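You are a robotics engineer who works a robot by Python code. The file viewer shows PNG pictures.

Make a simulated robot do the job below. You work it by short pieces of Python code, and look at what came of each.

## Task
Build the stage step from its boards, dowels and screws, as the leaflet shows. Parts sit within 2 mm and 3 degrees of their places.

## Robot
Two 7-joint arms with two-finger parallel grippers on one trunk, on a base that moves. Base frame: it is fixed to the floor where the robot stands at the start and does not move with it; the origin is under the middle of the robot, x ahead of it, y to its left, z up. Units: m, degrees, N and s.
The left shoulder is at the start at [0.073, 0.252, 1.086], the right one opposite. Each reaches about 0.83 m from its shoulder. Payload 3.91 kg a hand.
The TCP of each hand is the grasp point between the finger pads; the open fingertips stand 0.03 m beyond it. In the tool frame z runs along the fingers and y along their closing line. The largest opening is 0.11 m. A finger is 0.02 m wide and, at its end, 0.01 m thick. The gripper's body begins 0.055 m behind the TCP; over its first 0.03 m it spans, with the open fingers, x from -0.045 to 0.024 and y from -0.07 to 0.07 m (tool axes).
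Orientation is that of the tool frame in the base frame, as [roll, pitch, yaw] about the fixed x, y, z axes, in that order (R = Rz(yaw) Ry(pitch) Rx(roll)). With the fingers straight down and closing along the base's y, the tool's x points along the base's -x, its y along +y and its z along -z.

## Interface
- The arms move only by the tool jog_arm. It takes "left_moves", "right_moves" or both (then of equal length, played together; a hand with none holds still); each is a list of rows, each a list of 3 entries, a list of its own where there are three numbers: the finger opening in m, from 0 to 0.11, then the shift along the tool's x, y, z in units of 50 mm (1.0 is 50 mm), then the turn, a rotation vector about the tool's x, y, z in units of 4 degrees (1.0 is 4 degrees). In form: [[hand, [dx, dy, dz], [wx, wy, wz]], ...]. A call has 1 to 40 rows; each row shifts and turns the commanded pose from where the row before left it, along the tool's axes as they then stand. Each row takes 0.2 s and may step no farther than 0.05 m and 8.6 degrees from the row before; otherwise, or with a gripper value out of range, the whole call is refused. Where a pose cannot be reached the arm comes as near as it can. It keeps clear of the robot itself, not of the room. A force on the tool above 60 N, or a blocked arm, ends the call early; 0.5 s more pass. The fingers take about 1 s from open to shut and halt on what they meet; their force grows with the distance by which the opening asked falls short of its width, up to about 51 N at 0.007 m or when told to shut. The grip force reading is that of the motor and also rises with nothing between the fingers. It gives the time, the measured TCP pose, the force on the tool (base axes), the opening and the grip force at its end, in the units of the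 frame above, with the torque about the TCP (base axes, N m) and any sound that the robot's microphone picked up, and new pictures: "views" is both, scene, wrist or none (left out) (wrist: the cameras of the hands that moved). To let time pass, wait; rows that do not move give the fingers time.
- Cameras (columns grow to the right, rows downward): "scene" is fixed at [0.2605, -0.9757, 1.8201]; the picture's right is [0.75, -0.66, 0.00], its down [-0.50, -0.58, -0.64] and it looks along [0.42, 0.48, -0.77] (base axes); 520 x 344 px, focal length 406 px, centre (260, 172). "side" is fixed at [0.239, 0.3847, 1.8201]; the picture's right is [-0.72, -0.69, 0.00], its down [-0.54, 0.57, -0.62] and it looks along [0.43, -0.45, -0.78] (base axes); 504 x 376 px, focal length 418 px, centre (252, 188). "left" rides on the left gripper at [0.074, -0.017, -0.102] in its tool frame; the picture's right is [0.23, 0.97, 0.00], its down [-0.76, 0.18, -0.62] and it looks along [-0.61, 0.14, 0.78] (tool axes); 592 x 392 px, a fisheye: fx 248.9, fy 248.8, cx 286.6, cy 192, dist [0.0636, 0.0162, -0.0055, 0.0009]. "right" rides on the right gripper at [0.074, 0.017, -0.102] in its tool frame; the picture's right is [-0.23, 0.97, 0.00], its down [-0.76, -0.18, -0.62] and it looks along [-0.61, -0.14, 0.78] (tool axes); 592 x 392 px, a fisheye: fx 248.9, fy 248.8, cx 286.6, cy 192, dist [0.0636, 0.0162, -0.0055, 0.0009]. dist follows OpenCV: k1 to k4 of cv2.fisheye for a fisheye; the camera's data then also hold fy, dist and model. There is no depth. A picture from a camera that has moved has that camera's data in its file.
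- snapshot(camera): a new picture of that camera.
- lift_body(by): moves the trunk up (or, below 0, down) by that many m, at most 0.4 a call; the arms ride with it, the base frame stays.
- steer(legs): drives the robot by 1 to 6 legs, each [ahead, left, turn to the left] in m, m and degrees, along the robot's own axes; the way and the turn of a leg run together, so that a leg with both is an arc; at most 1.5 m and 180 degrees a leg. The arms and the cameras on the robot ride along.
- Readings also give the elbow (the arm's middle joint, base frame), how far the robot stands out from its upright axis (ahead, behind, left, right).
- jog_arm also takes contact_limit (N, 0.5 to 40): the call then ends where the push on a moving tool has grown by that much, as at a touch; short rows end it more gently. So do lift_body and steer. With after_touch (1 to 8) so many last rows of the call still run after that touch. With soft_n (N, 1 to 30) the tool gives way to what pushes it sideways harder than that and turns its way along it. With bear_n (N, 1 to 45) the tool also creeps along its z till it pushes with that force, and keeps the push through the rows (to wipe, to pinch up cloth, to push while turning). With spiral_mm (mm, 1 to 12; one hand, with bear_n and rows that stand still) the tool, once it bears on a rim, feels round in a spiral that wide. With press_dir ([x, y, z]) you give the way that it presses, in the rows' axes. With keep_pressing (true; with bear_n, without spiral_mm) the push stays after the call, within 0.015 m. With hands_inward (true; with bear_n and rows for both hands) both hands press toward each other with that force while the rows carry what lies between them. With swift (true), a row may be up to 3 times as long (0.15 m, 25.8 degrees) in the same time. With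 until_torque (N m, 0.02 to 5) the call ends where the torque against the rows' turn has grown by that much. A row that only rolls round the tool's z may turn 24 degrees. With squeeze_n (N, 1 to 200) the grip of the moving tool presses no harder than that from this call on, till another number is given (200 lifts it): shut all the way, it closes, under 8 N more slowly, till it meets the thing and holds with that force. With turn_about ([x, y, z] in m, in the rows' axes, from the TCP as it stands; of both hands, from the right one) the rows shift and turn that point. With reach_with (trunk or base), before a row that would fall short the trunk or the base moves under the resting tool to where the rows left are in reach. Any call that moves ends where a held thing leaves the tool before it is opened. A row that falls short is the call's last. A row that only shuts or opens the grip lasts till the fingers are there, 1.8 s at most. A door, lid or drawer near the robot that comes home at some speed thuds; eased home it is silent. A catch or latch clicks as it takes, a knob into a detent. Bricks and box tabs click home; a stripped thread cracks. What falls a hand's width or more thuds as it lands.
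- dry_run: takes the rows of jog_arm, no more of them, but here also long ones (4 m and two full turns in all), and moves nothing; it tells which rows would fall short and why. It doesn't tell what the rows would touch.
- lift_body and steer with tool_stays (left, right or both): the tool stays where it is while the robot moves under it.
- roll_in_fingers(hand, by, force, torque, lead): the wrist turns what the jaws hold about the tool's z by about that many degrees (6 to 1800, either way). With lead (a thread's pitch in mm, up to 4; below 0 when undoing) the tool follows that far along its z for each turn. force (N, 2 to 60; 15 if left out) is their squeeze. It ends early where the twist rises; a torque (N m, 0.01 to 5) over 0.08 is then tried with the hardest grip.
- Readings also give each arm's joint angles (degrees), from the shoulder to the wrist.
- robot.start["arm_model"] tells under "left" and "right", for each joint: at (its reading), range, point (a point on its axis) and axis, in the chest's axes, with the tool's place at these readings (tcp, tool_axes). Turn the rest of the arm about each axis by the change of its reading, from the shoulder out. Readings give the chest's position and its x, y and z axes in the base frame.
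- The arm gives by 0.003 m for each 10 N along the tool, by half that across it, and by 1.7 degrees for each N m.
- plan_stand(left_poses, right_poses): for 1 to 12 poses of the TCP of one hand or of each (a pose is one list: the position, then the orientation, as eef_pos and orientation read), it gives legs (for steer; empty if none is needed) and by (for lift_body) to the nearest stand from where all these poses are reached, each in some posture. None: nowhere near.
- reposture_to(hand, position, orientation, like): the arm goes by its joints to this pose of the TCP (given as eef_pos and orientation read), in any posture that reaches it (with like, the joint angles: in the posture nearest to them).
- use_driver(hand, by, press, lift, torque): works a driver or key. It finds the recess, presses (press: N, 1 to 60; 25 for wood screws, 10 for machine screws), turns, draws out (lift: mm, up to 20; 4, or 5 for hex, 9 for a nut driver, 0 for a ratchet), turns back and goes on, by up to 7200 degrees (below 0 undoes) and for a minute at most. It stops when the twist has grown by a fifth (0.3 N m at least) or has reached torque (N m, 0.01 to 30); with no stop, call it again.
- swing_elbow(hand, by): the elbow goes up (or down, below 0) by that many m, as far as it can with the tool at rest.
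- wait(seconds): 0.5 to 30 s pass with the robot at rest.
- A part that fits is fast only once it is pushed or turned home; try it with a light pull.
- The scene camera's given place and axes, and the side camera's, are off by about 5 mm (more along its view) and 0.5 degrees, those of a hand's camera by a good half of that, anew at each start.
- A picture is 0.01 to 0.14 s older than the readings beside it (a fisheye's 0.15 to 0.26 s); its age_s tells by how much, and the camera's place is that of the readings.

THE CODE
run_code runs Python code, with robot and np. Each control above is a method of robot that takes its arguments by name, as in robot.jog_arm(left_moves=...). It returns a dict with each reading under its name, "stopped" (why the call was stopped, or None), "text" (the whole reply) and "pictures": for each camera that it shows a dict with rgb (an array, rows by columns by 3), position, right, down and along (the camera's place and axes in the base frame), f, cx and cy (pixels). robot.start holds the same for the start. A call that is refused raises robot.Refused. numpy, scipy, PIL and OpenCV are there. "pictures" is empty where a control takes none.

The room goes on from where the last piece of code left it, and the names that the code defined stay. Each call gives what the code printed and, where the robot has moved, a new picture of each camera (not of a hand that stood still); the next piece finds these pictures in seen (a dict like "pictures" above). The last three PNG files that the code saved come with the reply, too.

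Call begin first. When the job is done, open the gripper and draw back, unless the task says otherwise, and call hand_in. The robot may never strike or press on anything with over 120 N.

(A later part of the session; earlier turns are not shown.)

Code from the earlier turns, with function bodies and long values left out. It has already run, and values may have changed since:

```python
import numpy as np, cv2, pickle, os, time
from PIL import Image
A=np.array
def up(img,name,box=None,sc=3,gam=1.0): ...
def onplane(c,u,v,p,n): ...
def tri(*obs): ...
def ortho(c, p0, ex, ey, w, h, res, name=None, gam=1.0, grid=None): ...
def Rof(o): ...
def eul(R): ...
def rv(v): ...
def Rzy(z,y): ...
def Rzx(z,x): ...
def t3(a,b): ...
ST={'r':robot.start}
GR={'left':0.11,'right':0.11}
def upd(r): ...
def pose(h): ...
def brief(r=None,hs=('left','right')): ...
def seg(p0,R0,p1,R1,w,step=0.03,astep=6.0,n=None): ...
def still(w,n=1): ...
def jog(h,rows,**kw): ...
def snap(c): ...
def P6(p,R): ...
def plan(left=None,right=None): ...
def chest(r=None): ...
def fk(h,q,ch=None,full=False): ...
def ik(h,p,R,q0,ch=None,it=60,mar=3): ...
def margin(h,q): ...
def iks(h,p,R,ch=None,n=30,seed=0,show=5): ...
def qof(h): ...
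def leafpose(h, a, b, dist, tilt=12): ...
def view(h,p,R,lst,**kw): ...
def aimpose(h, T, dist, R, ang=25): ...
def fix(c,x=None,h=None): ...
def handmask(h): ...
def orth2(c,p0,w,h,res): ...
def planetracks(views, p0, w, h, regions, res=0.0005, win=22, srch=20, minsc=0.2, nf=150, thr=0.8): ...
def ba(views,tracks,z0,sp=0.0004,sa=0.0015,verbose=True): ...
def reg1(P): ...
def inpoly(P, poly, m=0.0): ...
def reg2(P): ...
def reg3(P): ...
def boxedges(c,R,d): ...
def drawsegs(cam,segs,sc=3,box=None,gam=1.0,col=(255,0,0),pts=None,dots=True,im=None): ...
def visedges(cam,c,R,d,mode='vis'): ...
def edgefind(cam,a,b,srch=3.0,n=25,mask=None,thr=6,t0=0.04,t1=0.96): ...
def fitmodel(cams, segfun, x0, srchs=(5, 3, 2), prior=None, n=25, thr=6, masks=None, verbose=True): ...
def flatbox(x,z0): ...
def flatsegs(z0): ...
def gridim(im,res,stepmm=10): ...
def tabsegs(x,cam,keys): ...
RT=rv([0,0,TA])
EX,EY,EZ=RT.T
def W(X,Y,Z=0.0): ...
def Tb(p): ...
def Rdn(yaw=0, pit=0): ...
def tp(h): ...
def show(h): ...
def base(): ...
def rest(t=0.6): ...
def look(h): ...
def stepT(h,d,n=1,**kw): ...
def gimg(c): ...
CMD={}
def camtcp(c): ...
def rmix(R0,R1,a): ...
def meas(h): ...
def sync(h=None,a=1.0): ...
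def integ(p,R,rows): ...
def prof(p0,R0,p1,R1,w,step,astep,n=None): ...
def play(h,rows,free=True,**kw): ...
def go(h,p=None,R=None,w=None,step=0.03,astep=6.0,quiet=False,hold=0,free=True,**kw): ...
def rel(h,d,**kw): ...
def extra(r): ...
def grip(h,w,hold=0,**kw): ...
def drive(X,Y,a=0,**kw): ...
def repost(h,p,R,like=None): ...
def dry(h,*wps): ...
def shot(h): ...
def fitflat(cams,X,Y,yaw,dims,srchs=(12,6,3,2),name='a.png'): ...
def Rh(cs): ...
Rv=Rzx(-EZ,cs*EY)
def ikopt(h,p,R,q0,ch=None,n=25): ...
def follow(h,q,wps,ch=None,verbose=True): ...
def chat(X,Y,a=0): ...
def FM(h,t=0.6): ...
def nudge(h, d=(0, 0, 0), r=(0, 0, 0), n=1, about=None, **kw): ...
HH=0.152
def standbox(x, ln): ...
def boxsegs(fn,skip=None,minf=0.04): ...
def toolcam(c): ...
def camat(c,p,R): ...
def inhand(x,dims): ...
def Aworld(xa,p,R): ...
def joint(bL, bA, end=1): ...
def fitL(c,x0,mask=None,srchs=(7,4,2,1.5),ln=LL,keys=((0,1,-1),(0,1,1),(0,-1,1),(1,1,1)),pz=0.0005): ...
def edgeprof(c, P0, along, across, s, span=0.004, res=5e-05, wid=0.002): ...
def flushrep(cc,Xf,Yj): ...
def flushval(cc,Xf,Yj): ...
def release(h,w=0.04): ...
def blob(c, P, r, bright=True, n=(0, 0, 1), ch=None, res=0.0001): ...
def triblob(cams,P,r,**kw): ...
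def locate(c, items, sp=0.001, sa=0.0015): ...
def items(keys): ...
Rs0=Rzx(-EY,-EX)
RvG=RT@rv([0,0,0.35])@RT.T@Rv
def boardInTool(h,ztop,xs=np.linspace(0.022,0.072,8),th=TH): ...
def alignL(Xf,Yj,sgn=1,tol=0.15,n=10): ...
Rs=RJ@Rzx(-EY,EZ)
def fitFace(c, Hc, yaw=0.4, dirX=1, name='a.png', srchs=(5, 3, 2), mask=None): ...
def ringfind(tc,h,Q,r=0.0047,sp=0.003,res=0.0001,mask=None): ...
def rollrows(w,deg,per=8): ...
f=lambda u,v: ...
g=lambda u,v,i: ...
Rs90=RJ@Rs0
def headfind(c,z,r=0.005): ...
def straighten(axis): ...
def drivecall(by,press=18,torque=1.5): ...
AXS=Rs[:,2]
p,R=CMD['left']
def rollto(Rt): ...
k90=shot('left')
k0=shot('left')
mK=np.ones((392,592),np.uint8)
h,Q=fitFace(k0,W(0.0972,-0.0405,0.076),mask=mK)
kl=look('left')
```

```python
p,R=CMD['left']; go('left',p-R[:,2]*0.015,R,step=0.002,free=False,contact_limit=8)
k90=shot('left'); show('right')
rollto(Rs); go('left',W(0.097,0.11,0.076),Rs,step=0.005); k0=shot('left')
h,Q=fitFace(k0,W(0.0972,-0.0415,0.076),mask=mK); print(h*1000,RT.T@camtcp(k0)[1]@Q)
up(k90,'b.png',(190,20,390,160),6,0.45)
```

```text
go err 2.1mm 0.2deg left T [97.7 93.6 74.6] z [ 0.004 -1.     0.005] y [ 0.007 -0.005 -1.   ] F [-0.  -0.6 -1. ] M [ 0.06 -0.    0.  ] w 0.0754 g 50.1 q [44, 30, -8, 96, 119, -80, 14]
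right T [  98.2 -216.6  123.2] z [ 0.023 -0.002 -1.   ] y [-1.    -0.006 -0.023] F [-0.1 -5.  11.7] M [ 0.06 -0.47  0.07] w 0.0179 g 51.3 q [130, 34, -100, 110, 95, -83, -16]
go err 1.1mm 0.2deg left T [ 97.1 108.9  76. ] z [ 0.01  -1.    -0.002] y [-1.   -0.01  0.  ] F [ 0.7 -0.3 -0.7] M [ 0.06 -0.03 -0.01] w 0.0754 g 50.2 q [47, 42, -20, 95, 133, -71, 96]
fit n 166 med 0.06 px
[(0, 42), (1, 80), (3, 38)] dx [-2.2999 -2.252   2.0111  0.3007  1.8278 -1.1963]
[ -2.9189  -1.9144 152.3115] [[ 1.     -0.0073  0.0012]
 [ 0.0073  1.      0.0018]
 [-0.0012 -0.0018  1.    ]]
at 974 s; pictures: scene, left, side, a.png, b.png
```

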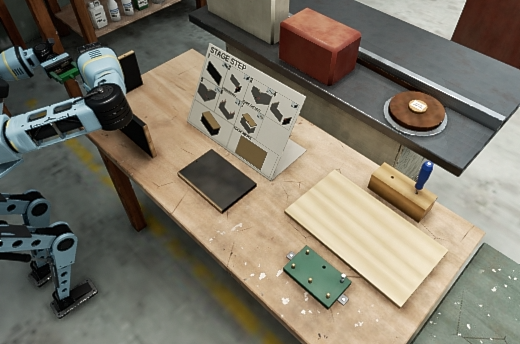

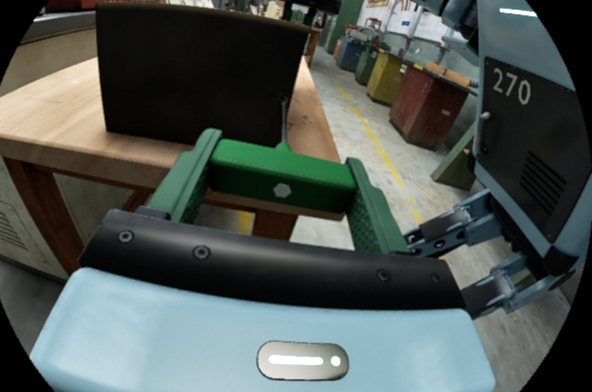

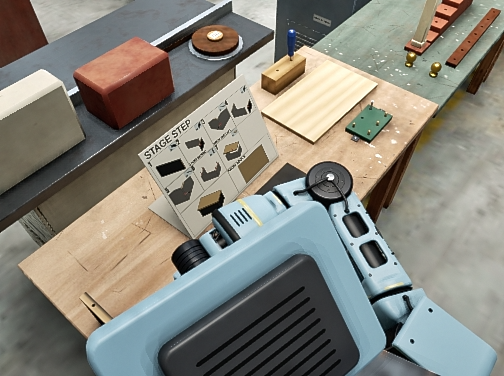

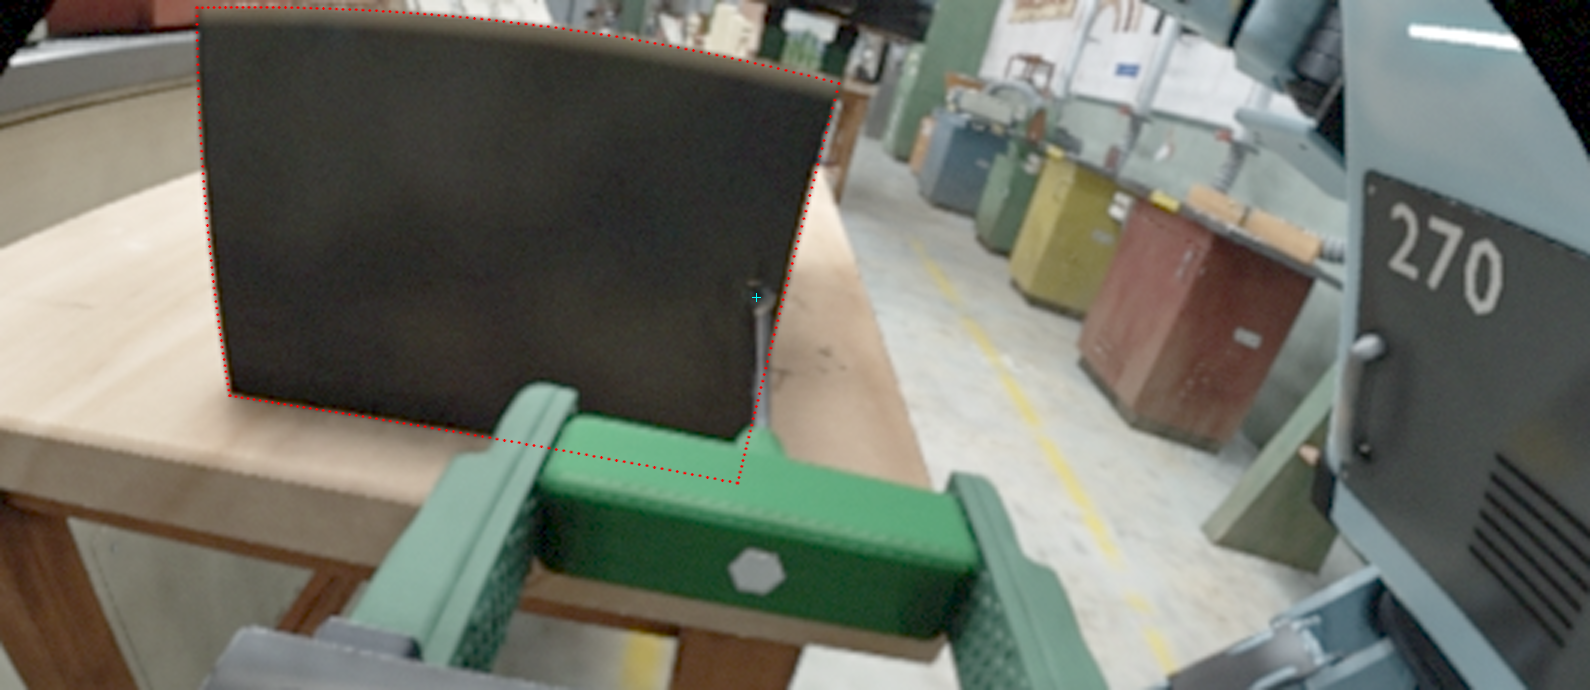

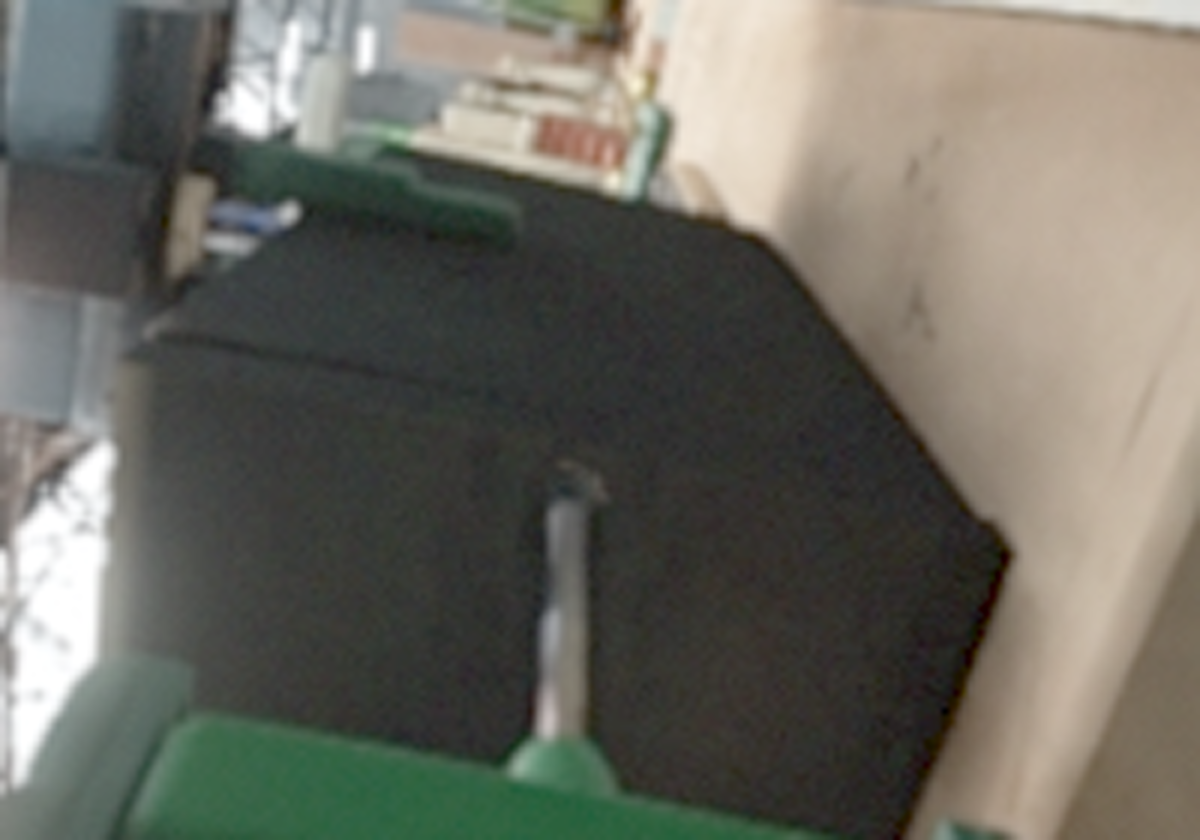

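```python
sync('right'); SAX=W(0.0985,-0.2,0.076)
def lean(): 
    p,R=meas('right'); return np.degrees((RT.T@R[:,2])[0])
print(lean())
for i in range(6):
    p,R=CMD['right']; dR=RT@rv([0,0.5,0])@RT.T; rows=prof(p,R,SAX+dR@(p-SAX),dR@R,0.0,1,1,2)+still(0.0,2)
    r=jog('right',rows,bear_n=12,keep_pressing=True); CMD['right']=integ(p,R,rows); F,M=FM('right'); extra(r); print(i,'lean %.2f'%lean(),np.round(F,1),np.round(M,2),np.round(tp('right')*1000,1),ST['r']['right_gripper_width'])
    if M[1]<-1.5 or lean()<0.1: break
k0=shot('left'); h,Q=fitFace(k0,W(0.0972,-0.0415,0.076),mask=mK); print(h*1000,RT.T@camtcp(k0)[1]@Q)
```

```text
1.2566014001472083
0 lean 1.25 [-2.5 -4.4 11.9] [-0.02 -0.61  0.05] [  99.1 -215.6  124.4] 0.0179
1 lean 1.23 [-1.9 -5.2 11.4] [-0.01 -1.03  0.02] [  99.1 -215.6  124.4] 0.0179
2 lean 1.17 [-3.8 -4.  10.8] [-0.07 -1.38  0.01] [  98.5 -215.5  123.9] 0.0179
3 lean 1.18 [-1.8 -4.3 13.2] [ 0.   -1.33 -0.04] [  99.9 -214.5  123.9] 0.0179
4 lean 1.04 [-5.9 -1.4 12. ] [-0.23 -1.82  0.03] [ 100.1 -214.5  123.9] 0.0179
fit n 167 med 0.06 px
[(0, 43), (1, 80), (3, 38)] dx [-3.0176 -4.8103  1.2768  0.1298  2.5514  0.0553]
[ -3.4727  -3.5609 151.5534] [[ 1.     -0.0071 -0.0001]
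 [ 0.0071  1.      0.0026]
 [ 0.0001 -0.0026  1.    ]]
at 983 s; pictures: scene, left, side, a.png
```

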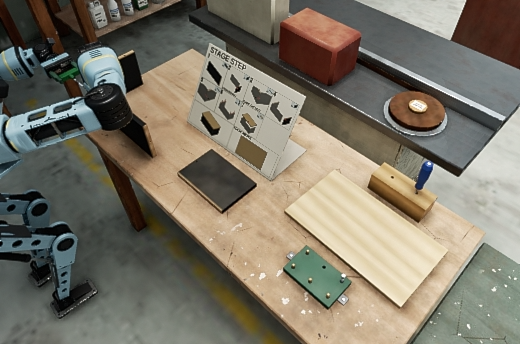

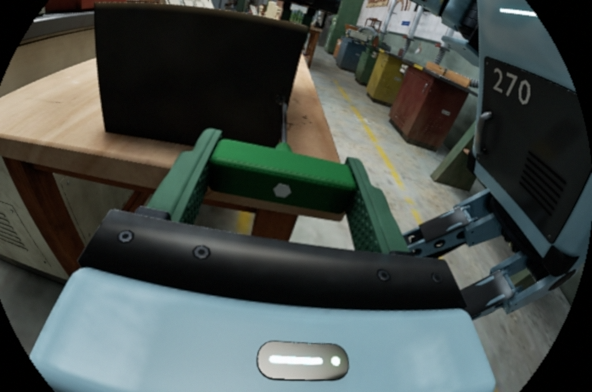

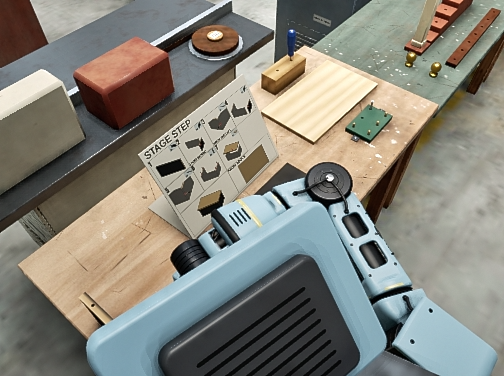

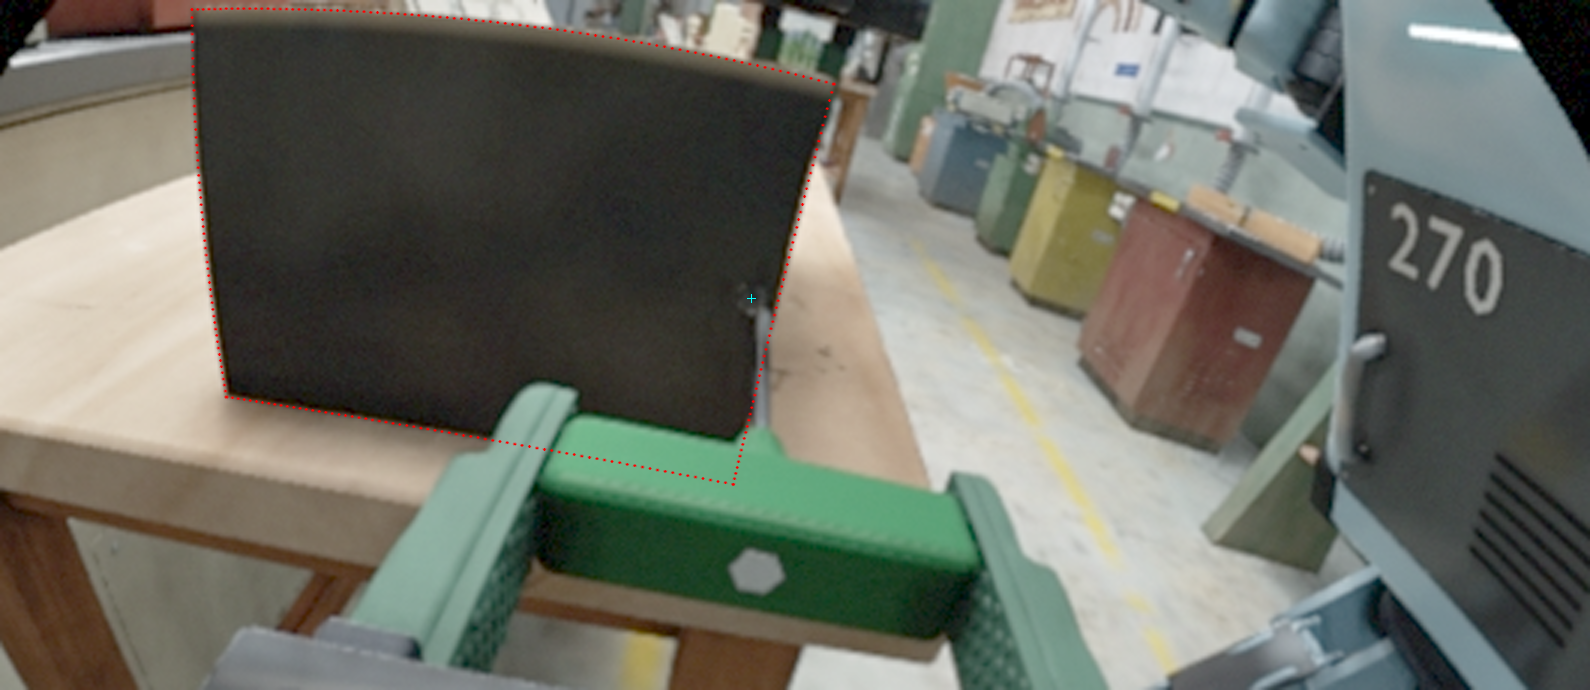

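```python
def leanby(a,bear=12,n=2):
    p,R=CMD['right']; dR=RT@rv([0,a,0])@RT.T; rows=prof(p,R,SAX+dR@(p-SAX),dR@R,0.0,1,1,n)+still(0.0,2)
    r=jog('right',rows,bear_n=bear,keep_pressing=True); CMD['right']=integ(p,R,rows); F,M=FM('right'); extra(r); print('lean %.2f'%lean(),np.round(F,1),np.round(M,2),np.round(tp('right')*1000,1),ST['r']['right_gripper_width'])
leanby(-1.2,n=3)
nudge('left',(3.0,-17,-1.5),n=5)
k0=shot('left'); ims=[drawsegs(toolcam(k0),[],10,(250,75,320,145),gam=0.45,pts=[A([0,0,z]) for z in(0.126,0.135)])]
play('left',rollrows(0.0,90,12)); k90=shot('left'); ims.append(drawsegs(toolcam(k90),[],10,(250,75,320,145),gam=0.45,pts=[A([0,0,z]) for z in(0.126,0.135)]))
Image.fromarray(np.hstack(ims)).save('a.png'); show('left')
```

```text
lean 1.04 [-0.3 -4.1 10.9] [-0.08 -0.96  0.01] [ 100.2 -214.3  123.9] 0.0179
left T [101.  92.  74.] z [ 0.004 -1.     0.002] y [-0.005 -0.002 -1.   ] F [1.  0.  0.1] M [ 0.04 -0.    0.01] w 0.0754 g 50.2 q [44, 29, -8, 95, 118, -80, 14]
at 989 s; pictures: scene, left, side, a.png
```

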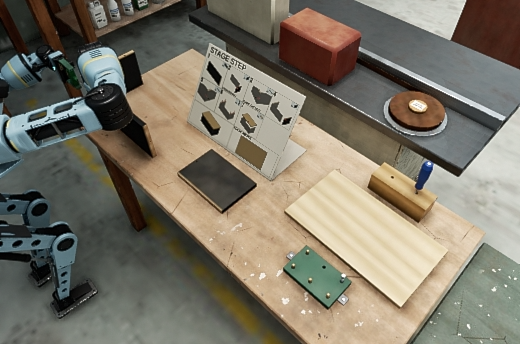

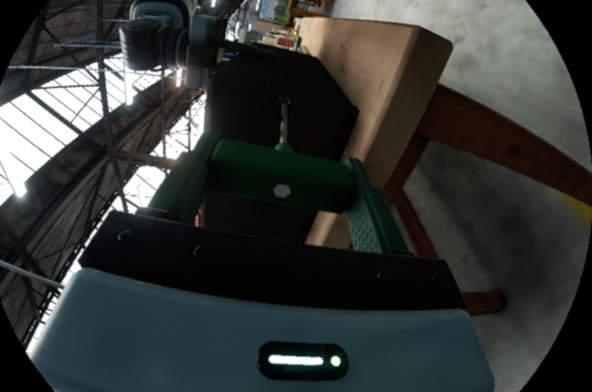

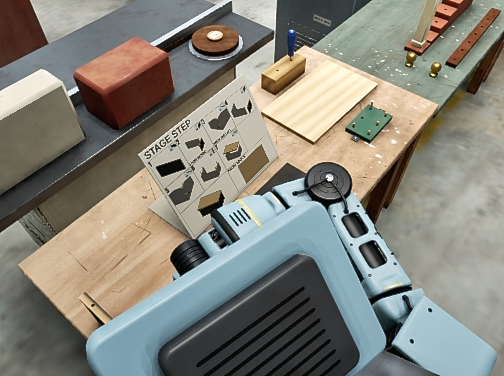

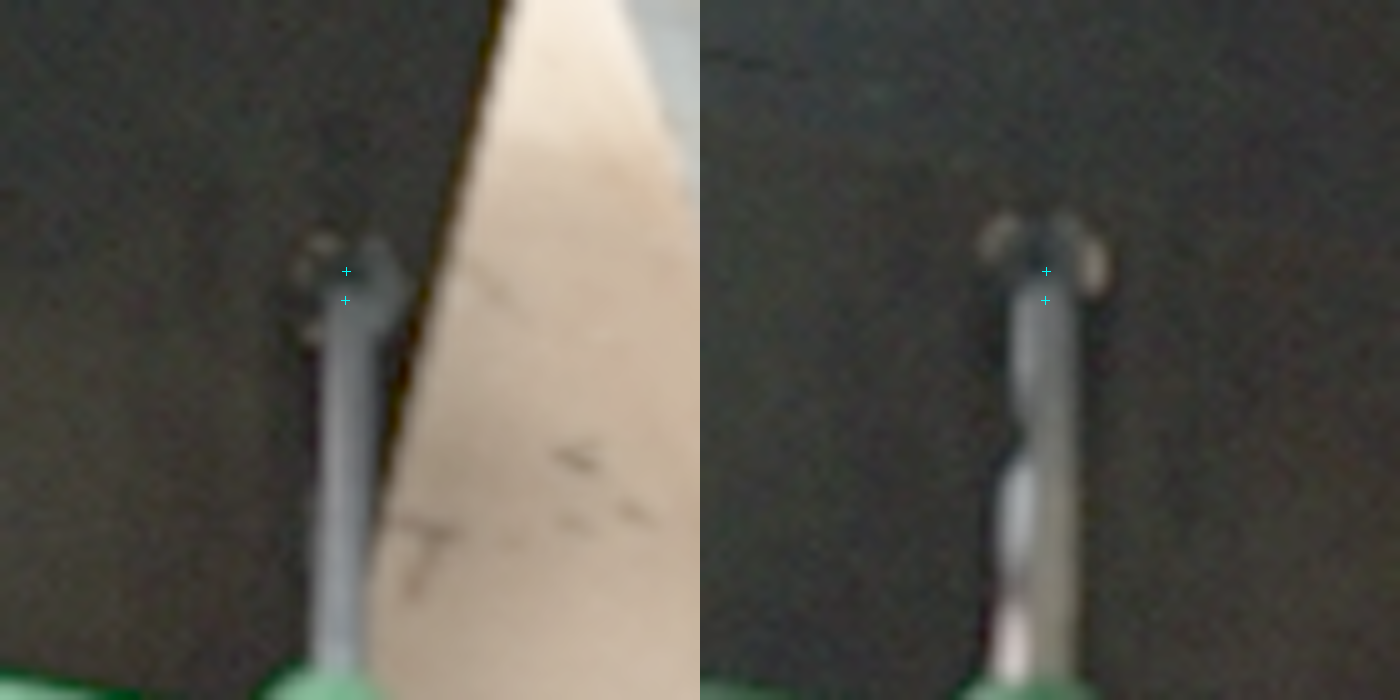

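```python
leanby(-1.0,n=3)
r=drivecall(-120,press=12,torque=2.0)
print('lean',lean(),FM('right'),FM('left'))
```

```text
lean 1.04 [ 2.5 -1.9 10.9] [-0.02 -0.66  0.  ] [ 100.2 -214.2  123.9] 0.0179
stopped: None
  > turned: -118.0
took 60.10000000000002
left T [95.6 81.5 76.5] z [ 0.028 -1.    -0.01 ] y [-0.919 -0.03   0.392] F [ 0.5  0.2 -2. ] M [ 0.04 -0.    0.08] w 0.0754 g 49.9 q [46, 39, -19, 98, 127, -68, 123]
right T [  98.3 -217.1  123.5] z [ 0. -0. -1.] y [-1.     0.001 -0.   ] F [ 0.1 -5.4 12.9] M [ 0.02  0.08 -0.07] w 0.0179 g 51.2 q [130, 34, -99, 109, 96, -84, -16]
lean 0.013804912137362197 (array([ 0.2005, -5.529 , 12.4   ]), array([-0.0149,  0.0713, -0.09  ])) (array([ 0.4062,  0.0708, -0.8   ]), array([ 0.0306,  0.0078, -0.01  ]))
at 1052 s; pictures: scene, left, side
```

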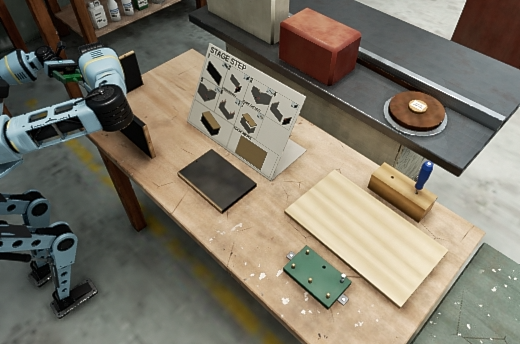

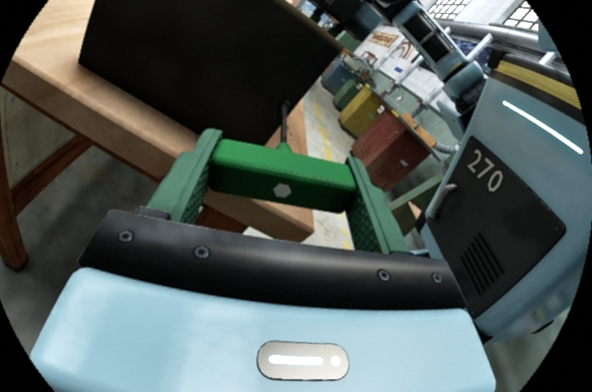

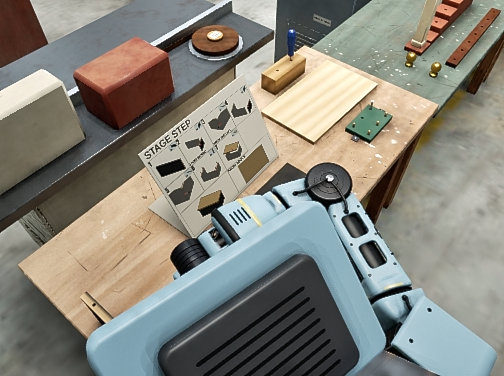

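```python
leanby(0.0,bear=22,n=6)
straighten(AXS); show('left')
def turn(deg,bear=10):
    r=play('left',rollrows(0.0,deg,5)+still(0.0,1),bear_n=bear,keep_pressing=True); extra(r); F,M=FM('left'); Fr,Mr=RT.T@A(ST['r']['right_ft_force']),RT.T@A(ST['r']['right_torque'])
    l=lean(); print('q7 %.0f'%qof('left')[6],'L',np.round(tp('left')*1000,1),np.round(F,1),np.round(M,2),'w',ST['r']['left_gripper_width'],'| R lean %.2f'%l,np.round(Fr,1),np.round(Mr,2)); return M[1],l
for i in range(3):
    tq,l=turn(10)
```

```text
lean 0.00 [-1.7 -8.4 23.2] [-0.06  0.16 -0.06] [  98.3 -216.9  123.5] 0.0179
left T [98.4 81.4 74.6] z [ 0.005 -1.     0.004] y [-0.921 -0.003  0.391] F [ 0.3  0.2 -1.2] M [0.05 0.05 0.04] w 0.0754 g 49.7 q [47, 38, -20, 96, 128, -70, 122]
q7 114 L [98.5 81.5 74.9] [-1.  10.6 -0.9] [ 0.01  0.64 -0.13] w 0.0754 | R lean 0.37 [-3.2 -8.9 21.4] [ 0.02 -0.03 -0.11]
q7 105 L [99.7 81.8 73.8] [-0.2  8.9 -0.5] [ 0.05  0.6  -0.09] w 0.0754 | R lean 0.34 [-2.1 -9.4 21.3] [ 0.01  0.03 -0.06]
q7 96 L [99.2 81.2 75.4] [-0.6 11.1 -0.9] [ 0.11  0.61 -0.06] w 0.0754 | R lean 0.33 [-2.9 -9.6 20.6] [ 0.03 -0.02 -0.03]
at 1060 s; pictures: scene, left, side
```

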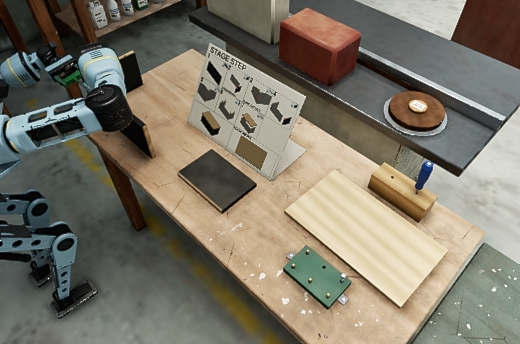

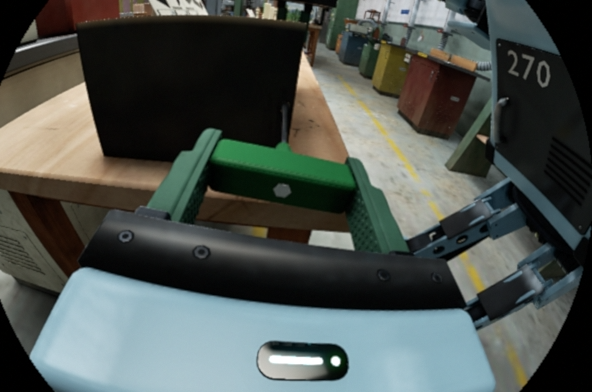

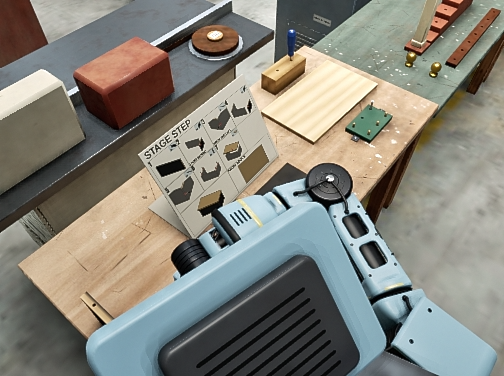

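```python
leanby(0.5,bear=22)
if lean()>0.15: leanby(0.4,bear=22)
for i in range(12):
    tq,l=turn(8)
    if tq>0.72: break
    if l>0.18: leanby(0.3,bear=22)
```

```text
lean 0.03 [-3.3 -8.4 23.4] [-0.   -0.05 -0.21] [  98.  -217.1  124.5] 0.0179
q7 88 L [98.  82.6 74.1] [ 0.9  9.3 -1.3] [-0.03  0.65  0.08] w 0.0754 | R lean 0.03 [-4.4 -7.6 22.6] [-0.01 -0.06 -0.23]
q7 81 L [98.3 81.1 74.5] [ 0.5  9.6 -1.1] [0.02 0.63 0.04] w 0.0754 | R lean 0.03 [-3.7 -8.3 23.1] [-0.04 -0.11 -0.21]
q7 74 L [98.3 81.  74.7] [ 0.7  8.7 -1.1] [-0.01  0.63  0.13] w 0.0754 | R lean 0.03 [-3.9 -8.8 22.3] [-0.03 -0.09 -0.23]
q7 66 L [98.2 80.9 74.3] [ 0.1  9.7 -0.4] [-0.07  0.66  0.09] w 0.0754 | R lean 0.03 [-3.6 -8.6 22.5] [-0.03 -0.09 -0.2 ]
q7 58 L [98.  81.1 74.2] [ 1.   9.2 -0.9] [-0.03  0.62  0.08] w 0.0754 | R lean 0.03 [-3.1 -8.  23. ] [-0.01 -0.02 -0.2 ]
q7 51 L [98.  82.  75.4] [ 0.7 10.8  0.8] [-0.07  0.6  -0.03] w 0.0754 | R lean 0.02 [-3.9 -8.9 23.6] [-0.01 -0.02 -0.17]
q7 44 L [97.8 81.9 75.2] [-1.9 10.3 -0.2] [-0.01  0.6  -0.03] w 0.0754 | R lean 0.02 [-3.6 -8.6 22.7] [ 0.   -0.12 -0.21]
q7 36 L [98.4 81.9 75.3] [-0.7  9.2  0.3] [-0.07  0.63 -0.08] w 0.0754 | R lean 0.02 [-3.4 -8.  22.8] [ 0.03 -0.14 -0.21]
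q7 29 L [98.9 80.9 74.5] [-1.4 10.2  0. ] [-0.1   0.99 -0.15] w 0.0754 | R lean 0.13 [-4.6 -8.  22.2] [-0.08 -0.13 -0.18]
at 1075 s; pictures: scene, left, side
```

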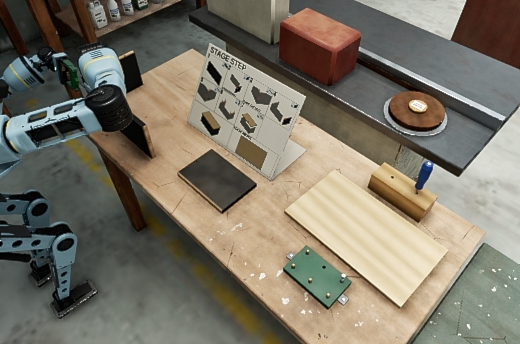

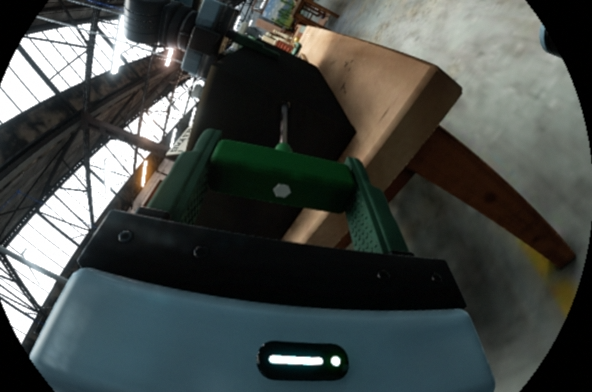

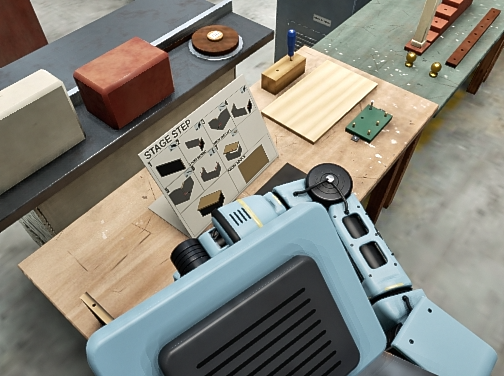

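```python
def rollang():
    R=pose('left')[1]; return np.degrees(np.arctan2(R[:,0]@Rs[:,1],R[:,0]@Rs[:,0]))
print(rollang()); leanby(0.3,bear=22)
for i in range(8):
    tq,l=turn(3); print('roll %.1f'%rollang())
    if tq>1.5 or rollang()>91: break
    if l>0.15: leanby(0.35,bear=22)
```

```text
77.29921124847509
lean 0.03 [-5.3 -8.1 21.9] [ 0.23 -0.26 -0.21] [  98.  -217.1  124.5] 0.0179
q7 26 L [99.4 79.9 74. ] [-0.7 10.8 -1.2] [-0.05  1.06 -0.04] w 0.0754 | R lean 0.03 [-4.9 -9.5 20.5] [ 0.24 -0.26 -0.14]
roll 80.0
q7 24 L [99.6 81.2 74.1] [-1.8  9.7 -0.4] [-0.01  1.27 -0.13] w 0.0754 | R lean 0.03 [-5.2 -9.  21.6] [ 0.19 -0.27 -0.21]
roll 82.5
q7 21 L [100.   81.2  73.7] [-1.1 10.2  0.1] [-0.03  1.35 -0.07] w 0.0754 | R lean 0.03 [-4.1 -8.8 20.3] [ 0.32 -0.24 -0.18]
roll 85.5
q7 19 L [99.5 81.1 73.7] [-0.2 10.   0.1] [-0.1   1.56 -0.12] w 0.0754 | R lean 0.04 [-4.6 -8.  20.8] [ 0.26 -0.3  -0.23]
roll 88.0
at 1082 s; pictures: scene, left, side
```

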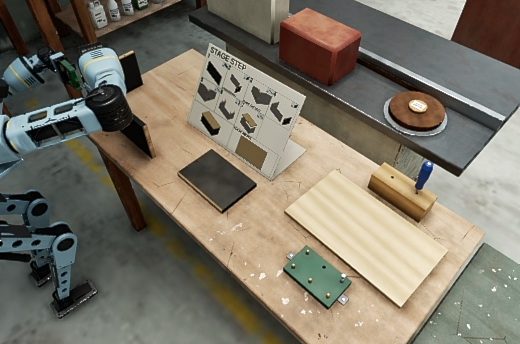

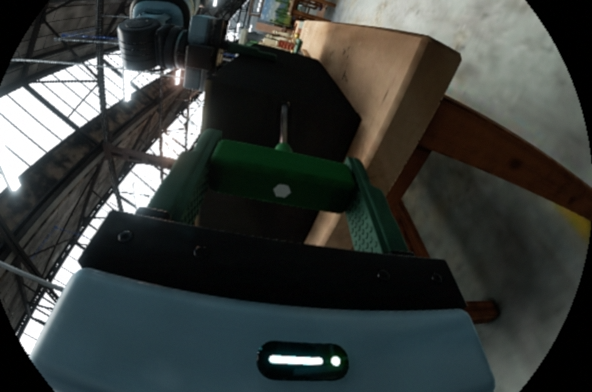

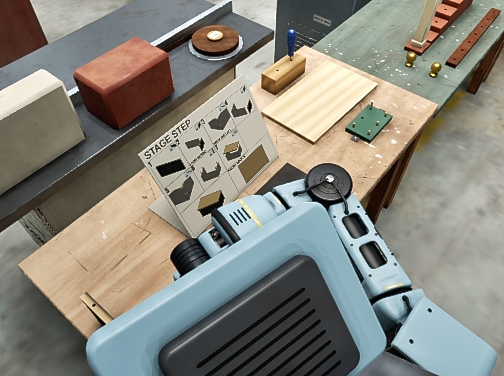

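```python
tq,l=turn(3); print('roll %.1f'%rollang())
for i in range(4):
    tq,l=turn(-1.5,bear=3)
    if tq<0.25: break
p,R=CMD['left']; go('left',p-R[:,2]*0.018,R,step=0.002,free=False,contact_limit=10)
leanby(-0.9,bear=6,n=4)
k90=shot('left'); up(k90,'b.png',(190,20,390,160),6,0.45)
rollto(Rs); go('left',W(0.099,0.11,0.076),Rs,step=0.005); k0=shot('left')
h,Q=fitFace(k0,W(0.0985,-0.0425,0.076),mask=mK); print(h*1000,RT.T@camtcp(k0)[1]@Q); print(lean())
```

```text
q7 16 L [98.  80.8 74.9] [-0.9 10.2  0.1] [-0.11  1.75 -0.06] w 0.0754 | R lean 0.17 [-5.1 -9.2 20.6] [ 0.21 -0.37 -0.13]
roll 90.7
q7 16 L [97.7 81.  74.1] [0.9 4.9 0. ] [-0.04  1.17  0.06] w 0.0754 | R lean 0.04 [-4.  -6.9 19.2] [ 0.21 -0.24 -0.11]
q7 16 L [99.6 80.9 74.8] [-0.3  2.   0.3] [-0.1   0.61 -0.01] w 0.0754 | R lean 0.04 [-3.7 -6.6 20.8] [ 0.16 -0.27 -0.11]
q7 17 L [99.6 82.2 75.6] [-0.3  3.  -0.2] [ 0.02 -0.02  0.09] w 0.0754 | R lean 0.03 [-3.3 -7.5 21.9] [ 0.16 -0.28 -0.15]
go err 1.7mm 0.2deg left T [98.  98.2 74.6] z [ 0.001 -1.     0.002] y [-0.009 -0.002 -1.   ] F [-0.9 -1.   0. ] M [ 0.04  0.01 -0.02] w 0.0754 g 50.3 q [44, 25, -3, 95, 115, -85, 17]
lean 0.05 [ 1.3 -2.8  7.7] [-0.1   0.28  0.07] [  98.7 -216.2  124. ] 0.0179
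go err 1.0mm 0.3deg left T [ 98.1 110.4  75.6] z [ 0.006 -1.     0.005] y [-1.    -0.006  0.002] F [ 0.4 -1.1 -1.2] M [ 0.    0.02 -0.01] w 0.0754 g 49.7 q [45, 37, -14, 94, 128, -75, 100]
fit n 166 med 0.07 px
[(0, 42), (1, 80), (3, 38)] dx [-1.2026 -0.2331 -0.1035 -2.378   2.2146  0.2211]
[ -3.2884   0.4631 151.6761] [[ 1.     -0.0046 -0.0002]
 [ 0.0046  1.      0.0022]
 [ 0.0002 -0.0022  1.    ]]
0.03899299201858416
at 1096 s; pictures: scene, left, side, b.png, a.png
```

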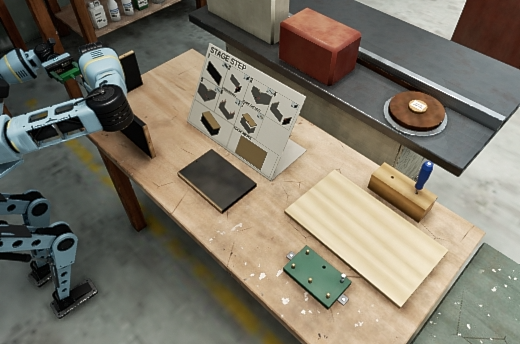

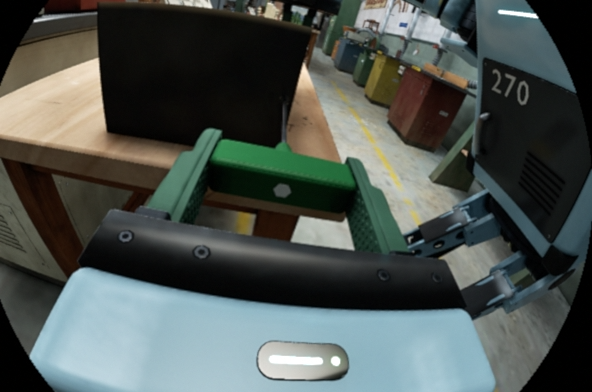

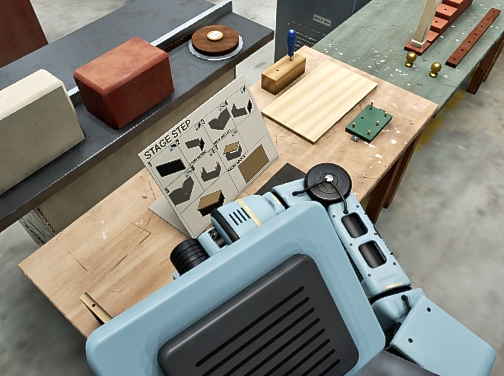

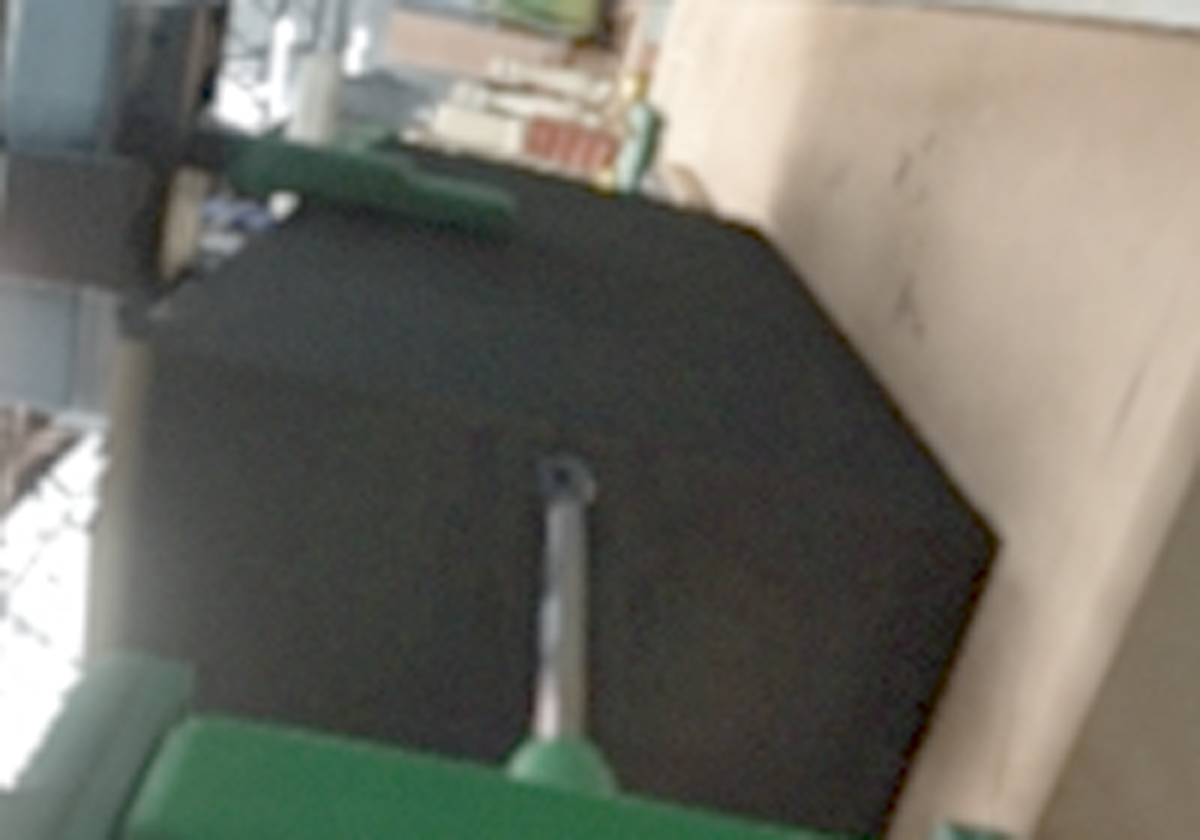

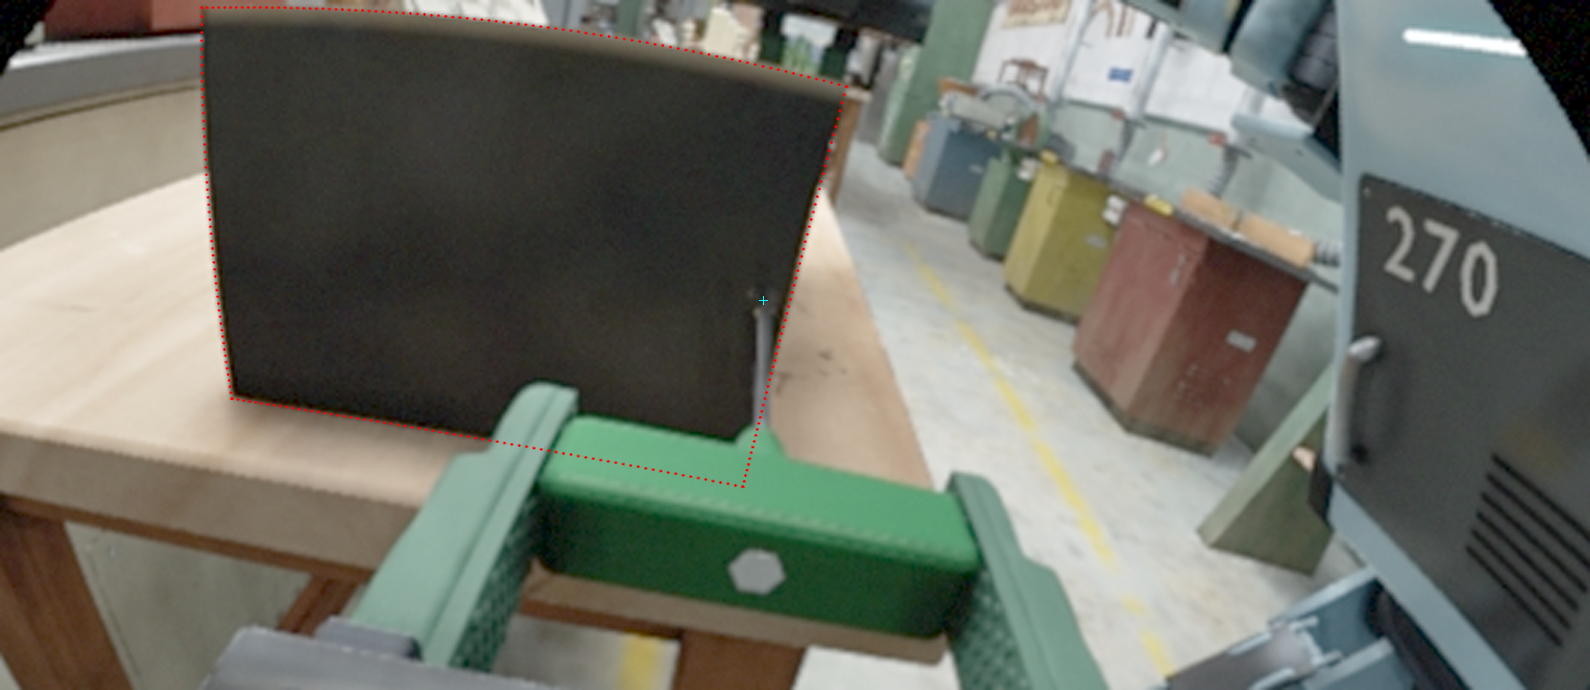

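```python
go('left',W(0.10,0.22,0.10),Rs,step=0.015,quiet=True)
go('left',W(0.08,0.27,0.17),Rs0,quiet=True)
go('left',W(0.0,0.33,0.32),Rdn(),quiet=True)
release('right'); sync('right')
go('right',W(0.0985,-0.171,0.124),RvG,step=0.008,contact_limit=3)
def centre(h='right',ref=-0.28):
    for i in range(4):
        c,a,b=boardInTool(h,Tb(CMD[h][0])[2]-HH); xs=np.linspace(22,72,8); e=(np.median(a)+np.median(b))/2-ref; sl=np.degrees(np.polyfit(xs,a,1)[0])-0.1; e0=e-np.radians(sl)*47; print('off %.2f yaw %.2f'%(e0,sl))
        if abs(e0)<0.35 and abs(sl)<0.35: break
        R=CMD[h][1]; nudge(h,RT.T@R[:,1]*e0,RT.T@R[:,2]*sl*0.7)
def pinch(h='right'): jog(h,still(0.022,2)+still(0.018,2)+still(0.014,2)); grip(h,0.0,hold=2)
centre(); pinch()
r=rel('right',[0,0,0.03],step=0.004,hold=3)
Rv2=Rzx(-EZ,EY)
dry('right',(W(0.11,-0.12,0.16),Rv),(W(0.11,-0.12,0.16),Rdn(180)),(W(0.15,-0.16,0.16),Rv2),(W(0.238,-0.311,0.16),Rv2))
```

```text
right T [  97.  -214.8  122.8] z [ 0.  0. -1.] y [-1.    -0.004 -0.   ] F [ 0.5  0.4 -0.6] M [ 0.01 -0.02  0.  ] w 0.0402 g 0.0 q [130, 33, -99, 109, 96, -84, -16]
go err 2.2mm 0.1deg right T [  96.8 -170.3  122.9] z [ 0.  0. -1.] y [-1.    -0.004 -0.   ] F [ 0.1  0.1 -0.3] M [-0.01  0.    0.04] w 0.0402 g 0.1 q [129, 26, -98, 106, 96, -84, -12]
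edges [-1.09 -1.05 -1.03 -0.98 -1.08 -1.1  -1.16 -1.08] [ 0.03 -3.22 -0.38 -0.37 -0.26 -0.2  -0.16 -0.11]
off -0.23 yaw -0.18
right T [  97.1 -170.6  122.8] z [ 0.    -0.002 -1.   ] y [-1.    -0.001 -0.   ] F [-0.7  0.5  0.1] M [-0.01 -0.01 -0.33] w 0.0179 g 50.2 q [129, 26, -98, 106, 96, -84, -12]
go err 2.5mm 0.5deg right T [  96.2 -169.9  152.6] z [-0.003 -0.007 -1.   ] y [-1.    -0.008  0.003] F [  0.4   0.3 -10.1] M [-0.07  0.4   0.02] w 0.0179 g 51.0 q [131, 26, -96, 105, 99, -87, -13]
1 7 13 16 right hand would fall short: row 12, 13, 14, 15, 16 (row 12: joint 7 at its end (1 is at the shoulder); short by 0.006 m and 10.0 degrees; another posture of the arm reaches the last pose; with reach_with the robot looks for a place from which the rows are in reach)
at 1116 s; pictures: scene, right, left, side
```

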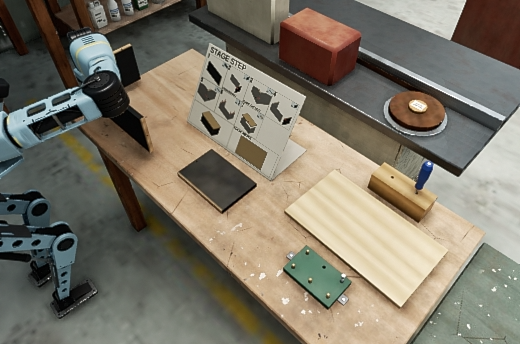

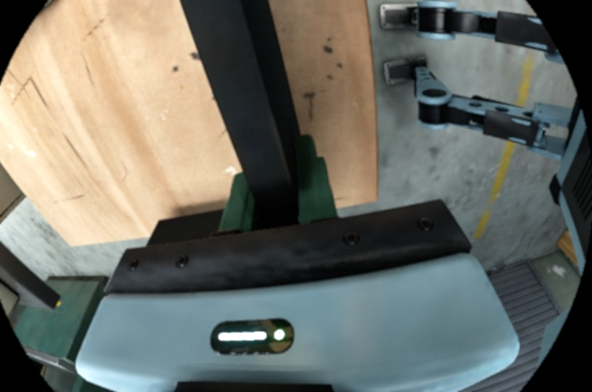

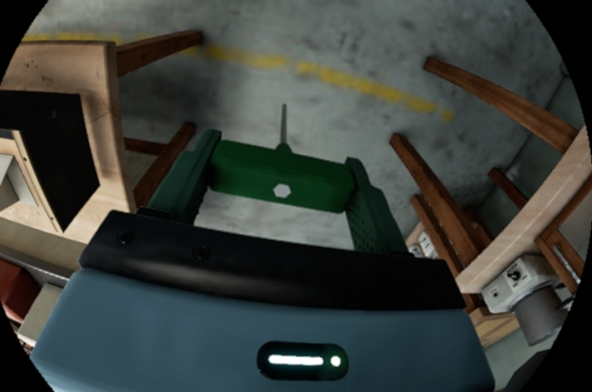

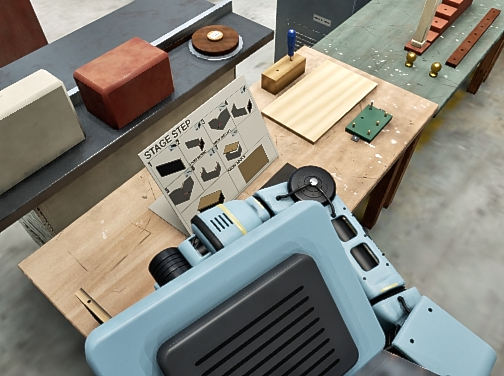

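```python
def Ry(a): return RT@rv([0,0,a])@RT.T@Rv
wps=[(0.10,-0.10,0),(0.10,-0.10,-65),(0.10,-0.10,-130),(0.16,-0.22,-180),(0.236,-0.311,-180)]
poly=A([(-0.009,-0.253),(0.009,-0.253),(0.009,0.11),(0.211,0.11),(0.211,0.128),(-0.009,0.128)])
dens=np.vstack([np.linspace(poly[i],poly[(i+1)%6],20) for i in range(6)])
lf=np.vstack([np.linspace([0.293,-0.373],[0.306,-0.79],50),np.linspace([0.293,-0.373],[0.5,-0.365],30)])
for a,b in zip(wps[:-1],wps[1:]):
    m=9;xm=9;ym=-9
    for t in np.linspace(0,1,20):
        w=A(a)+t*(A(b)-A(a)); P=dens@rv([0,0,w[2]])[:2,:2].T+w[:2]; m=min(m,np.linalg.norm(P[:,None]-lf[None],axis=2).min()); xm=min(xm,P[:,0].min()); ym=max(ym,P[:,1].max())
    print(round(m,3),round(xm,3),round(ym,3))
dry('right',*[(W(x,y,0.16),Ry(a)) for x,y,a in wps])
```

```text
0.128 -0.133 0.028
0.088 -0.153 0.07
0.125 -0.1 0.076
0.048 -0.051 0.033
1 6 11 15 17 every row is in reach
at 1116 s; pictures: scene, side
```

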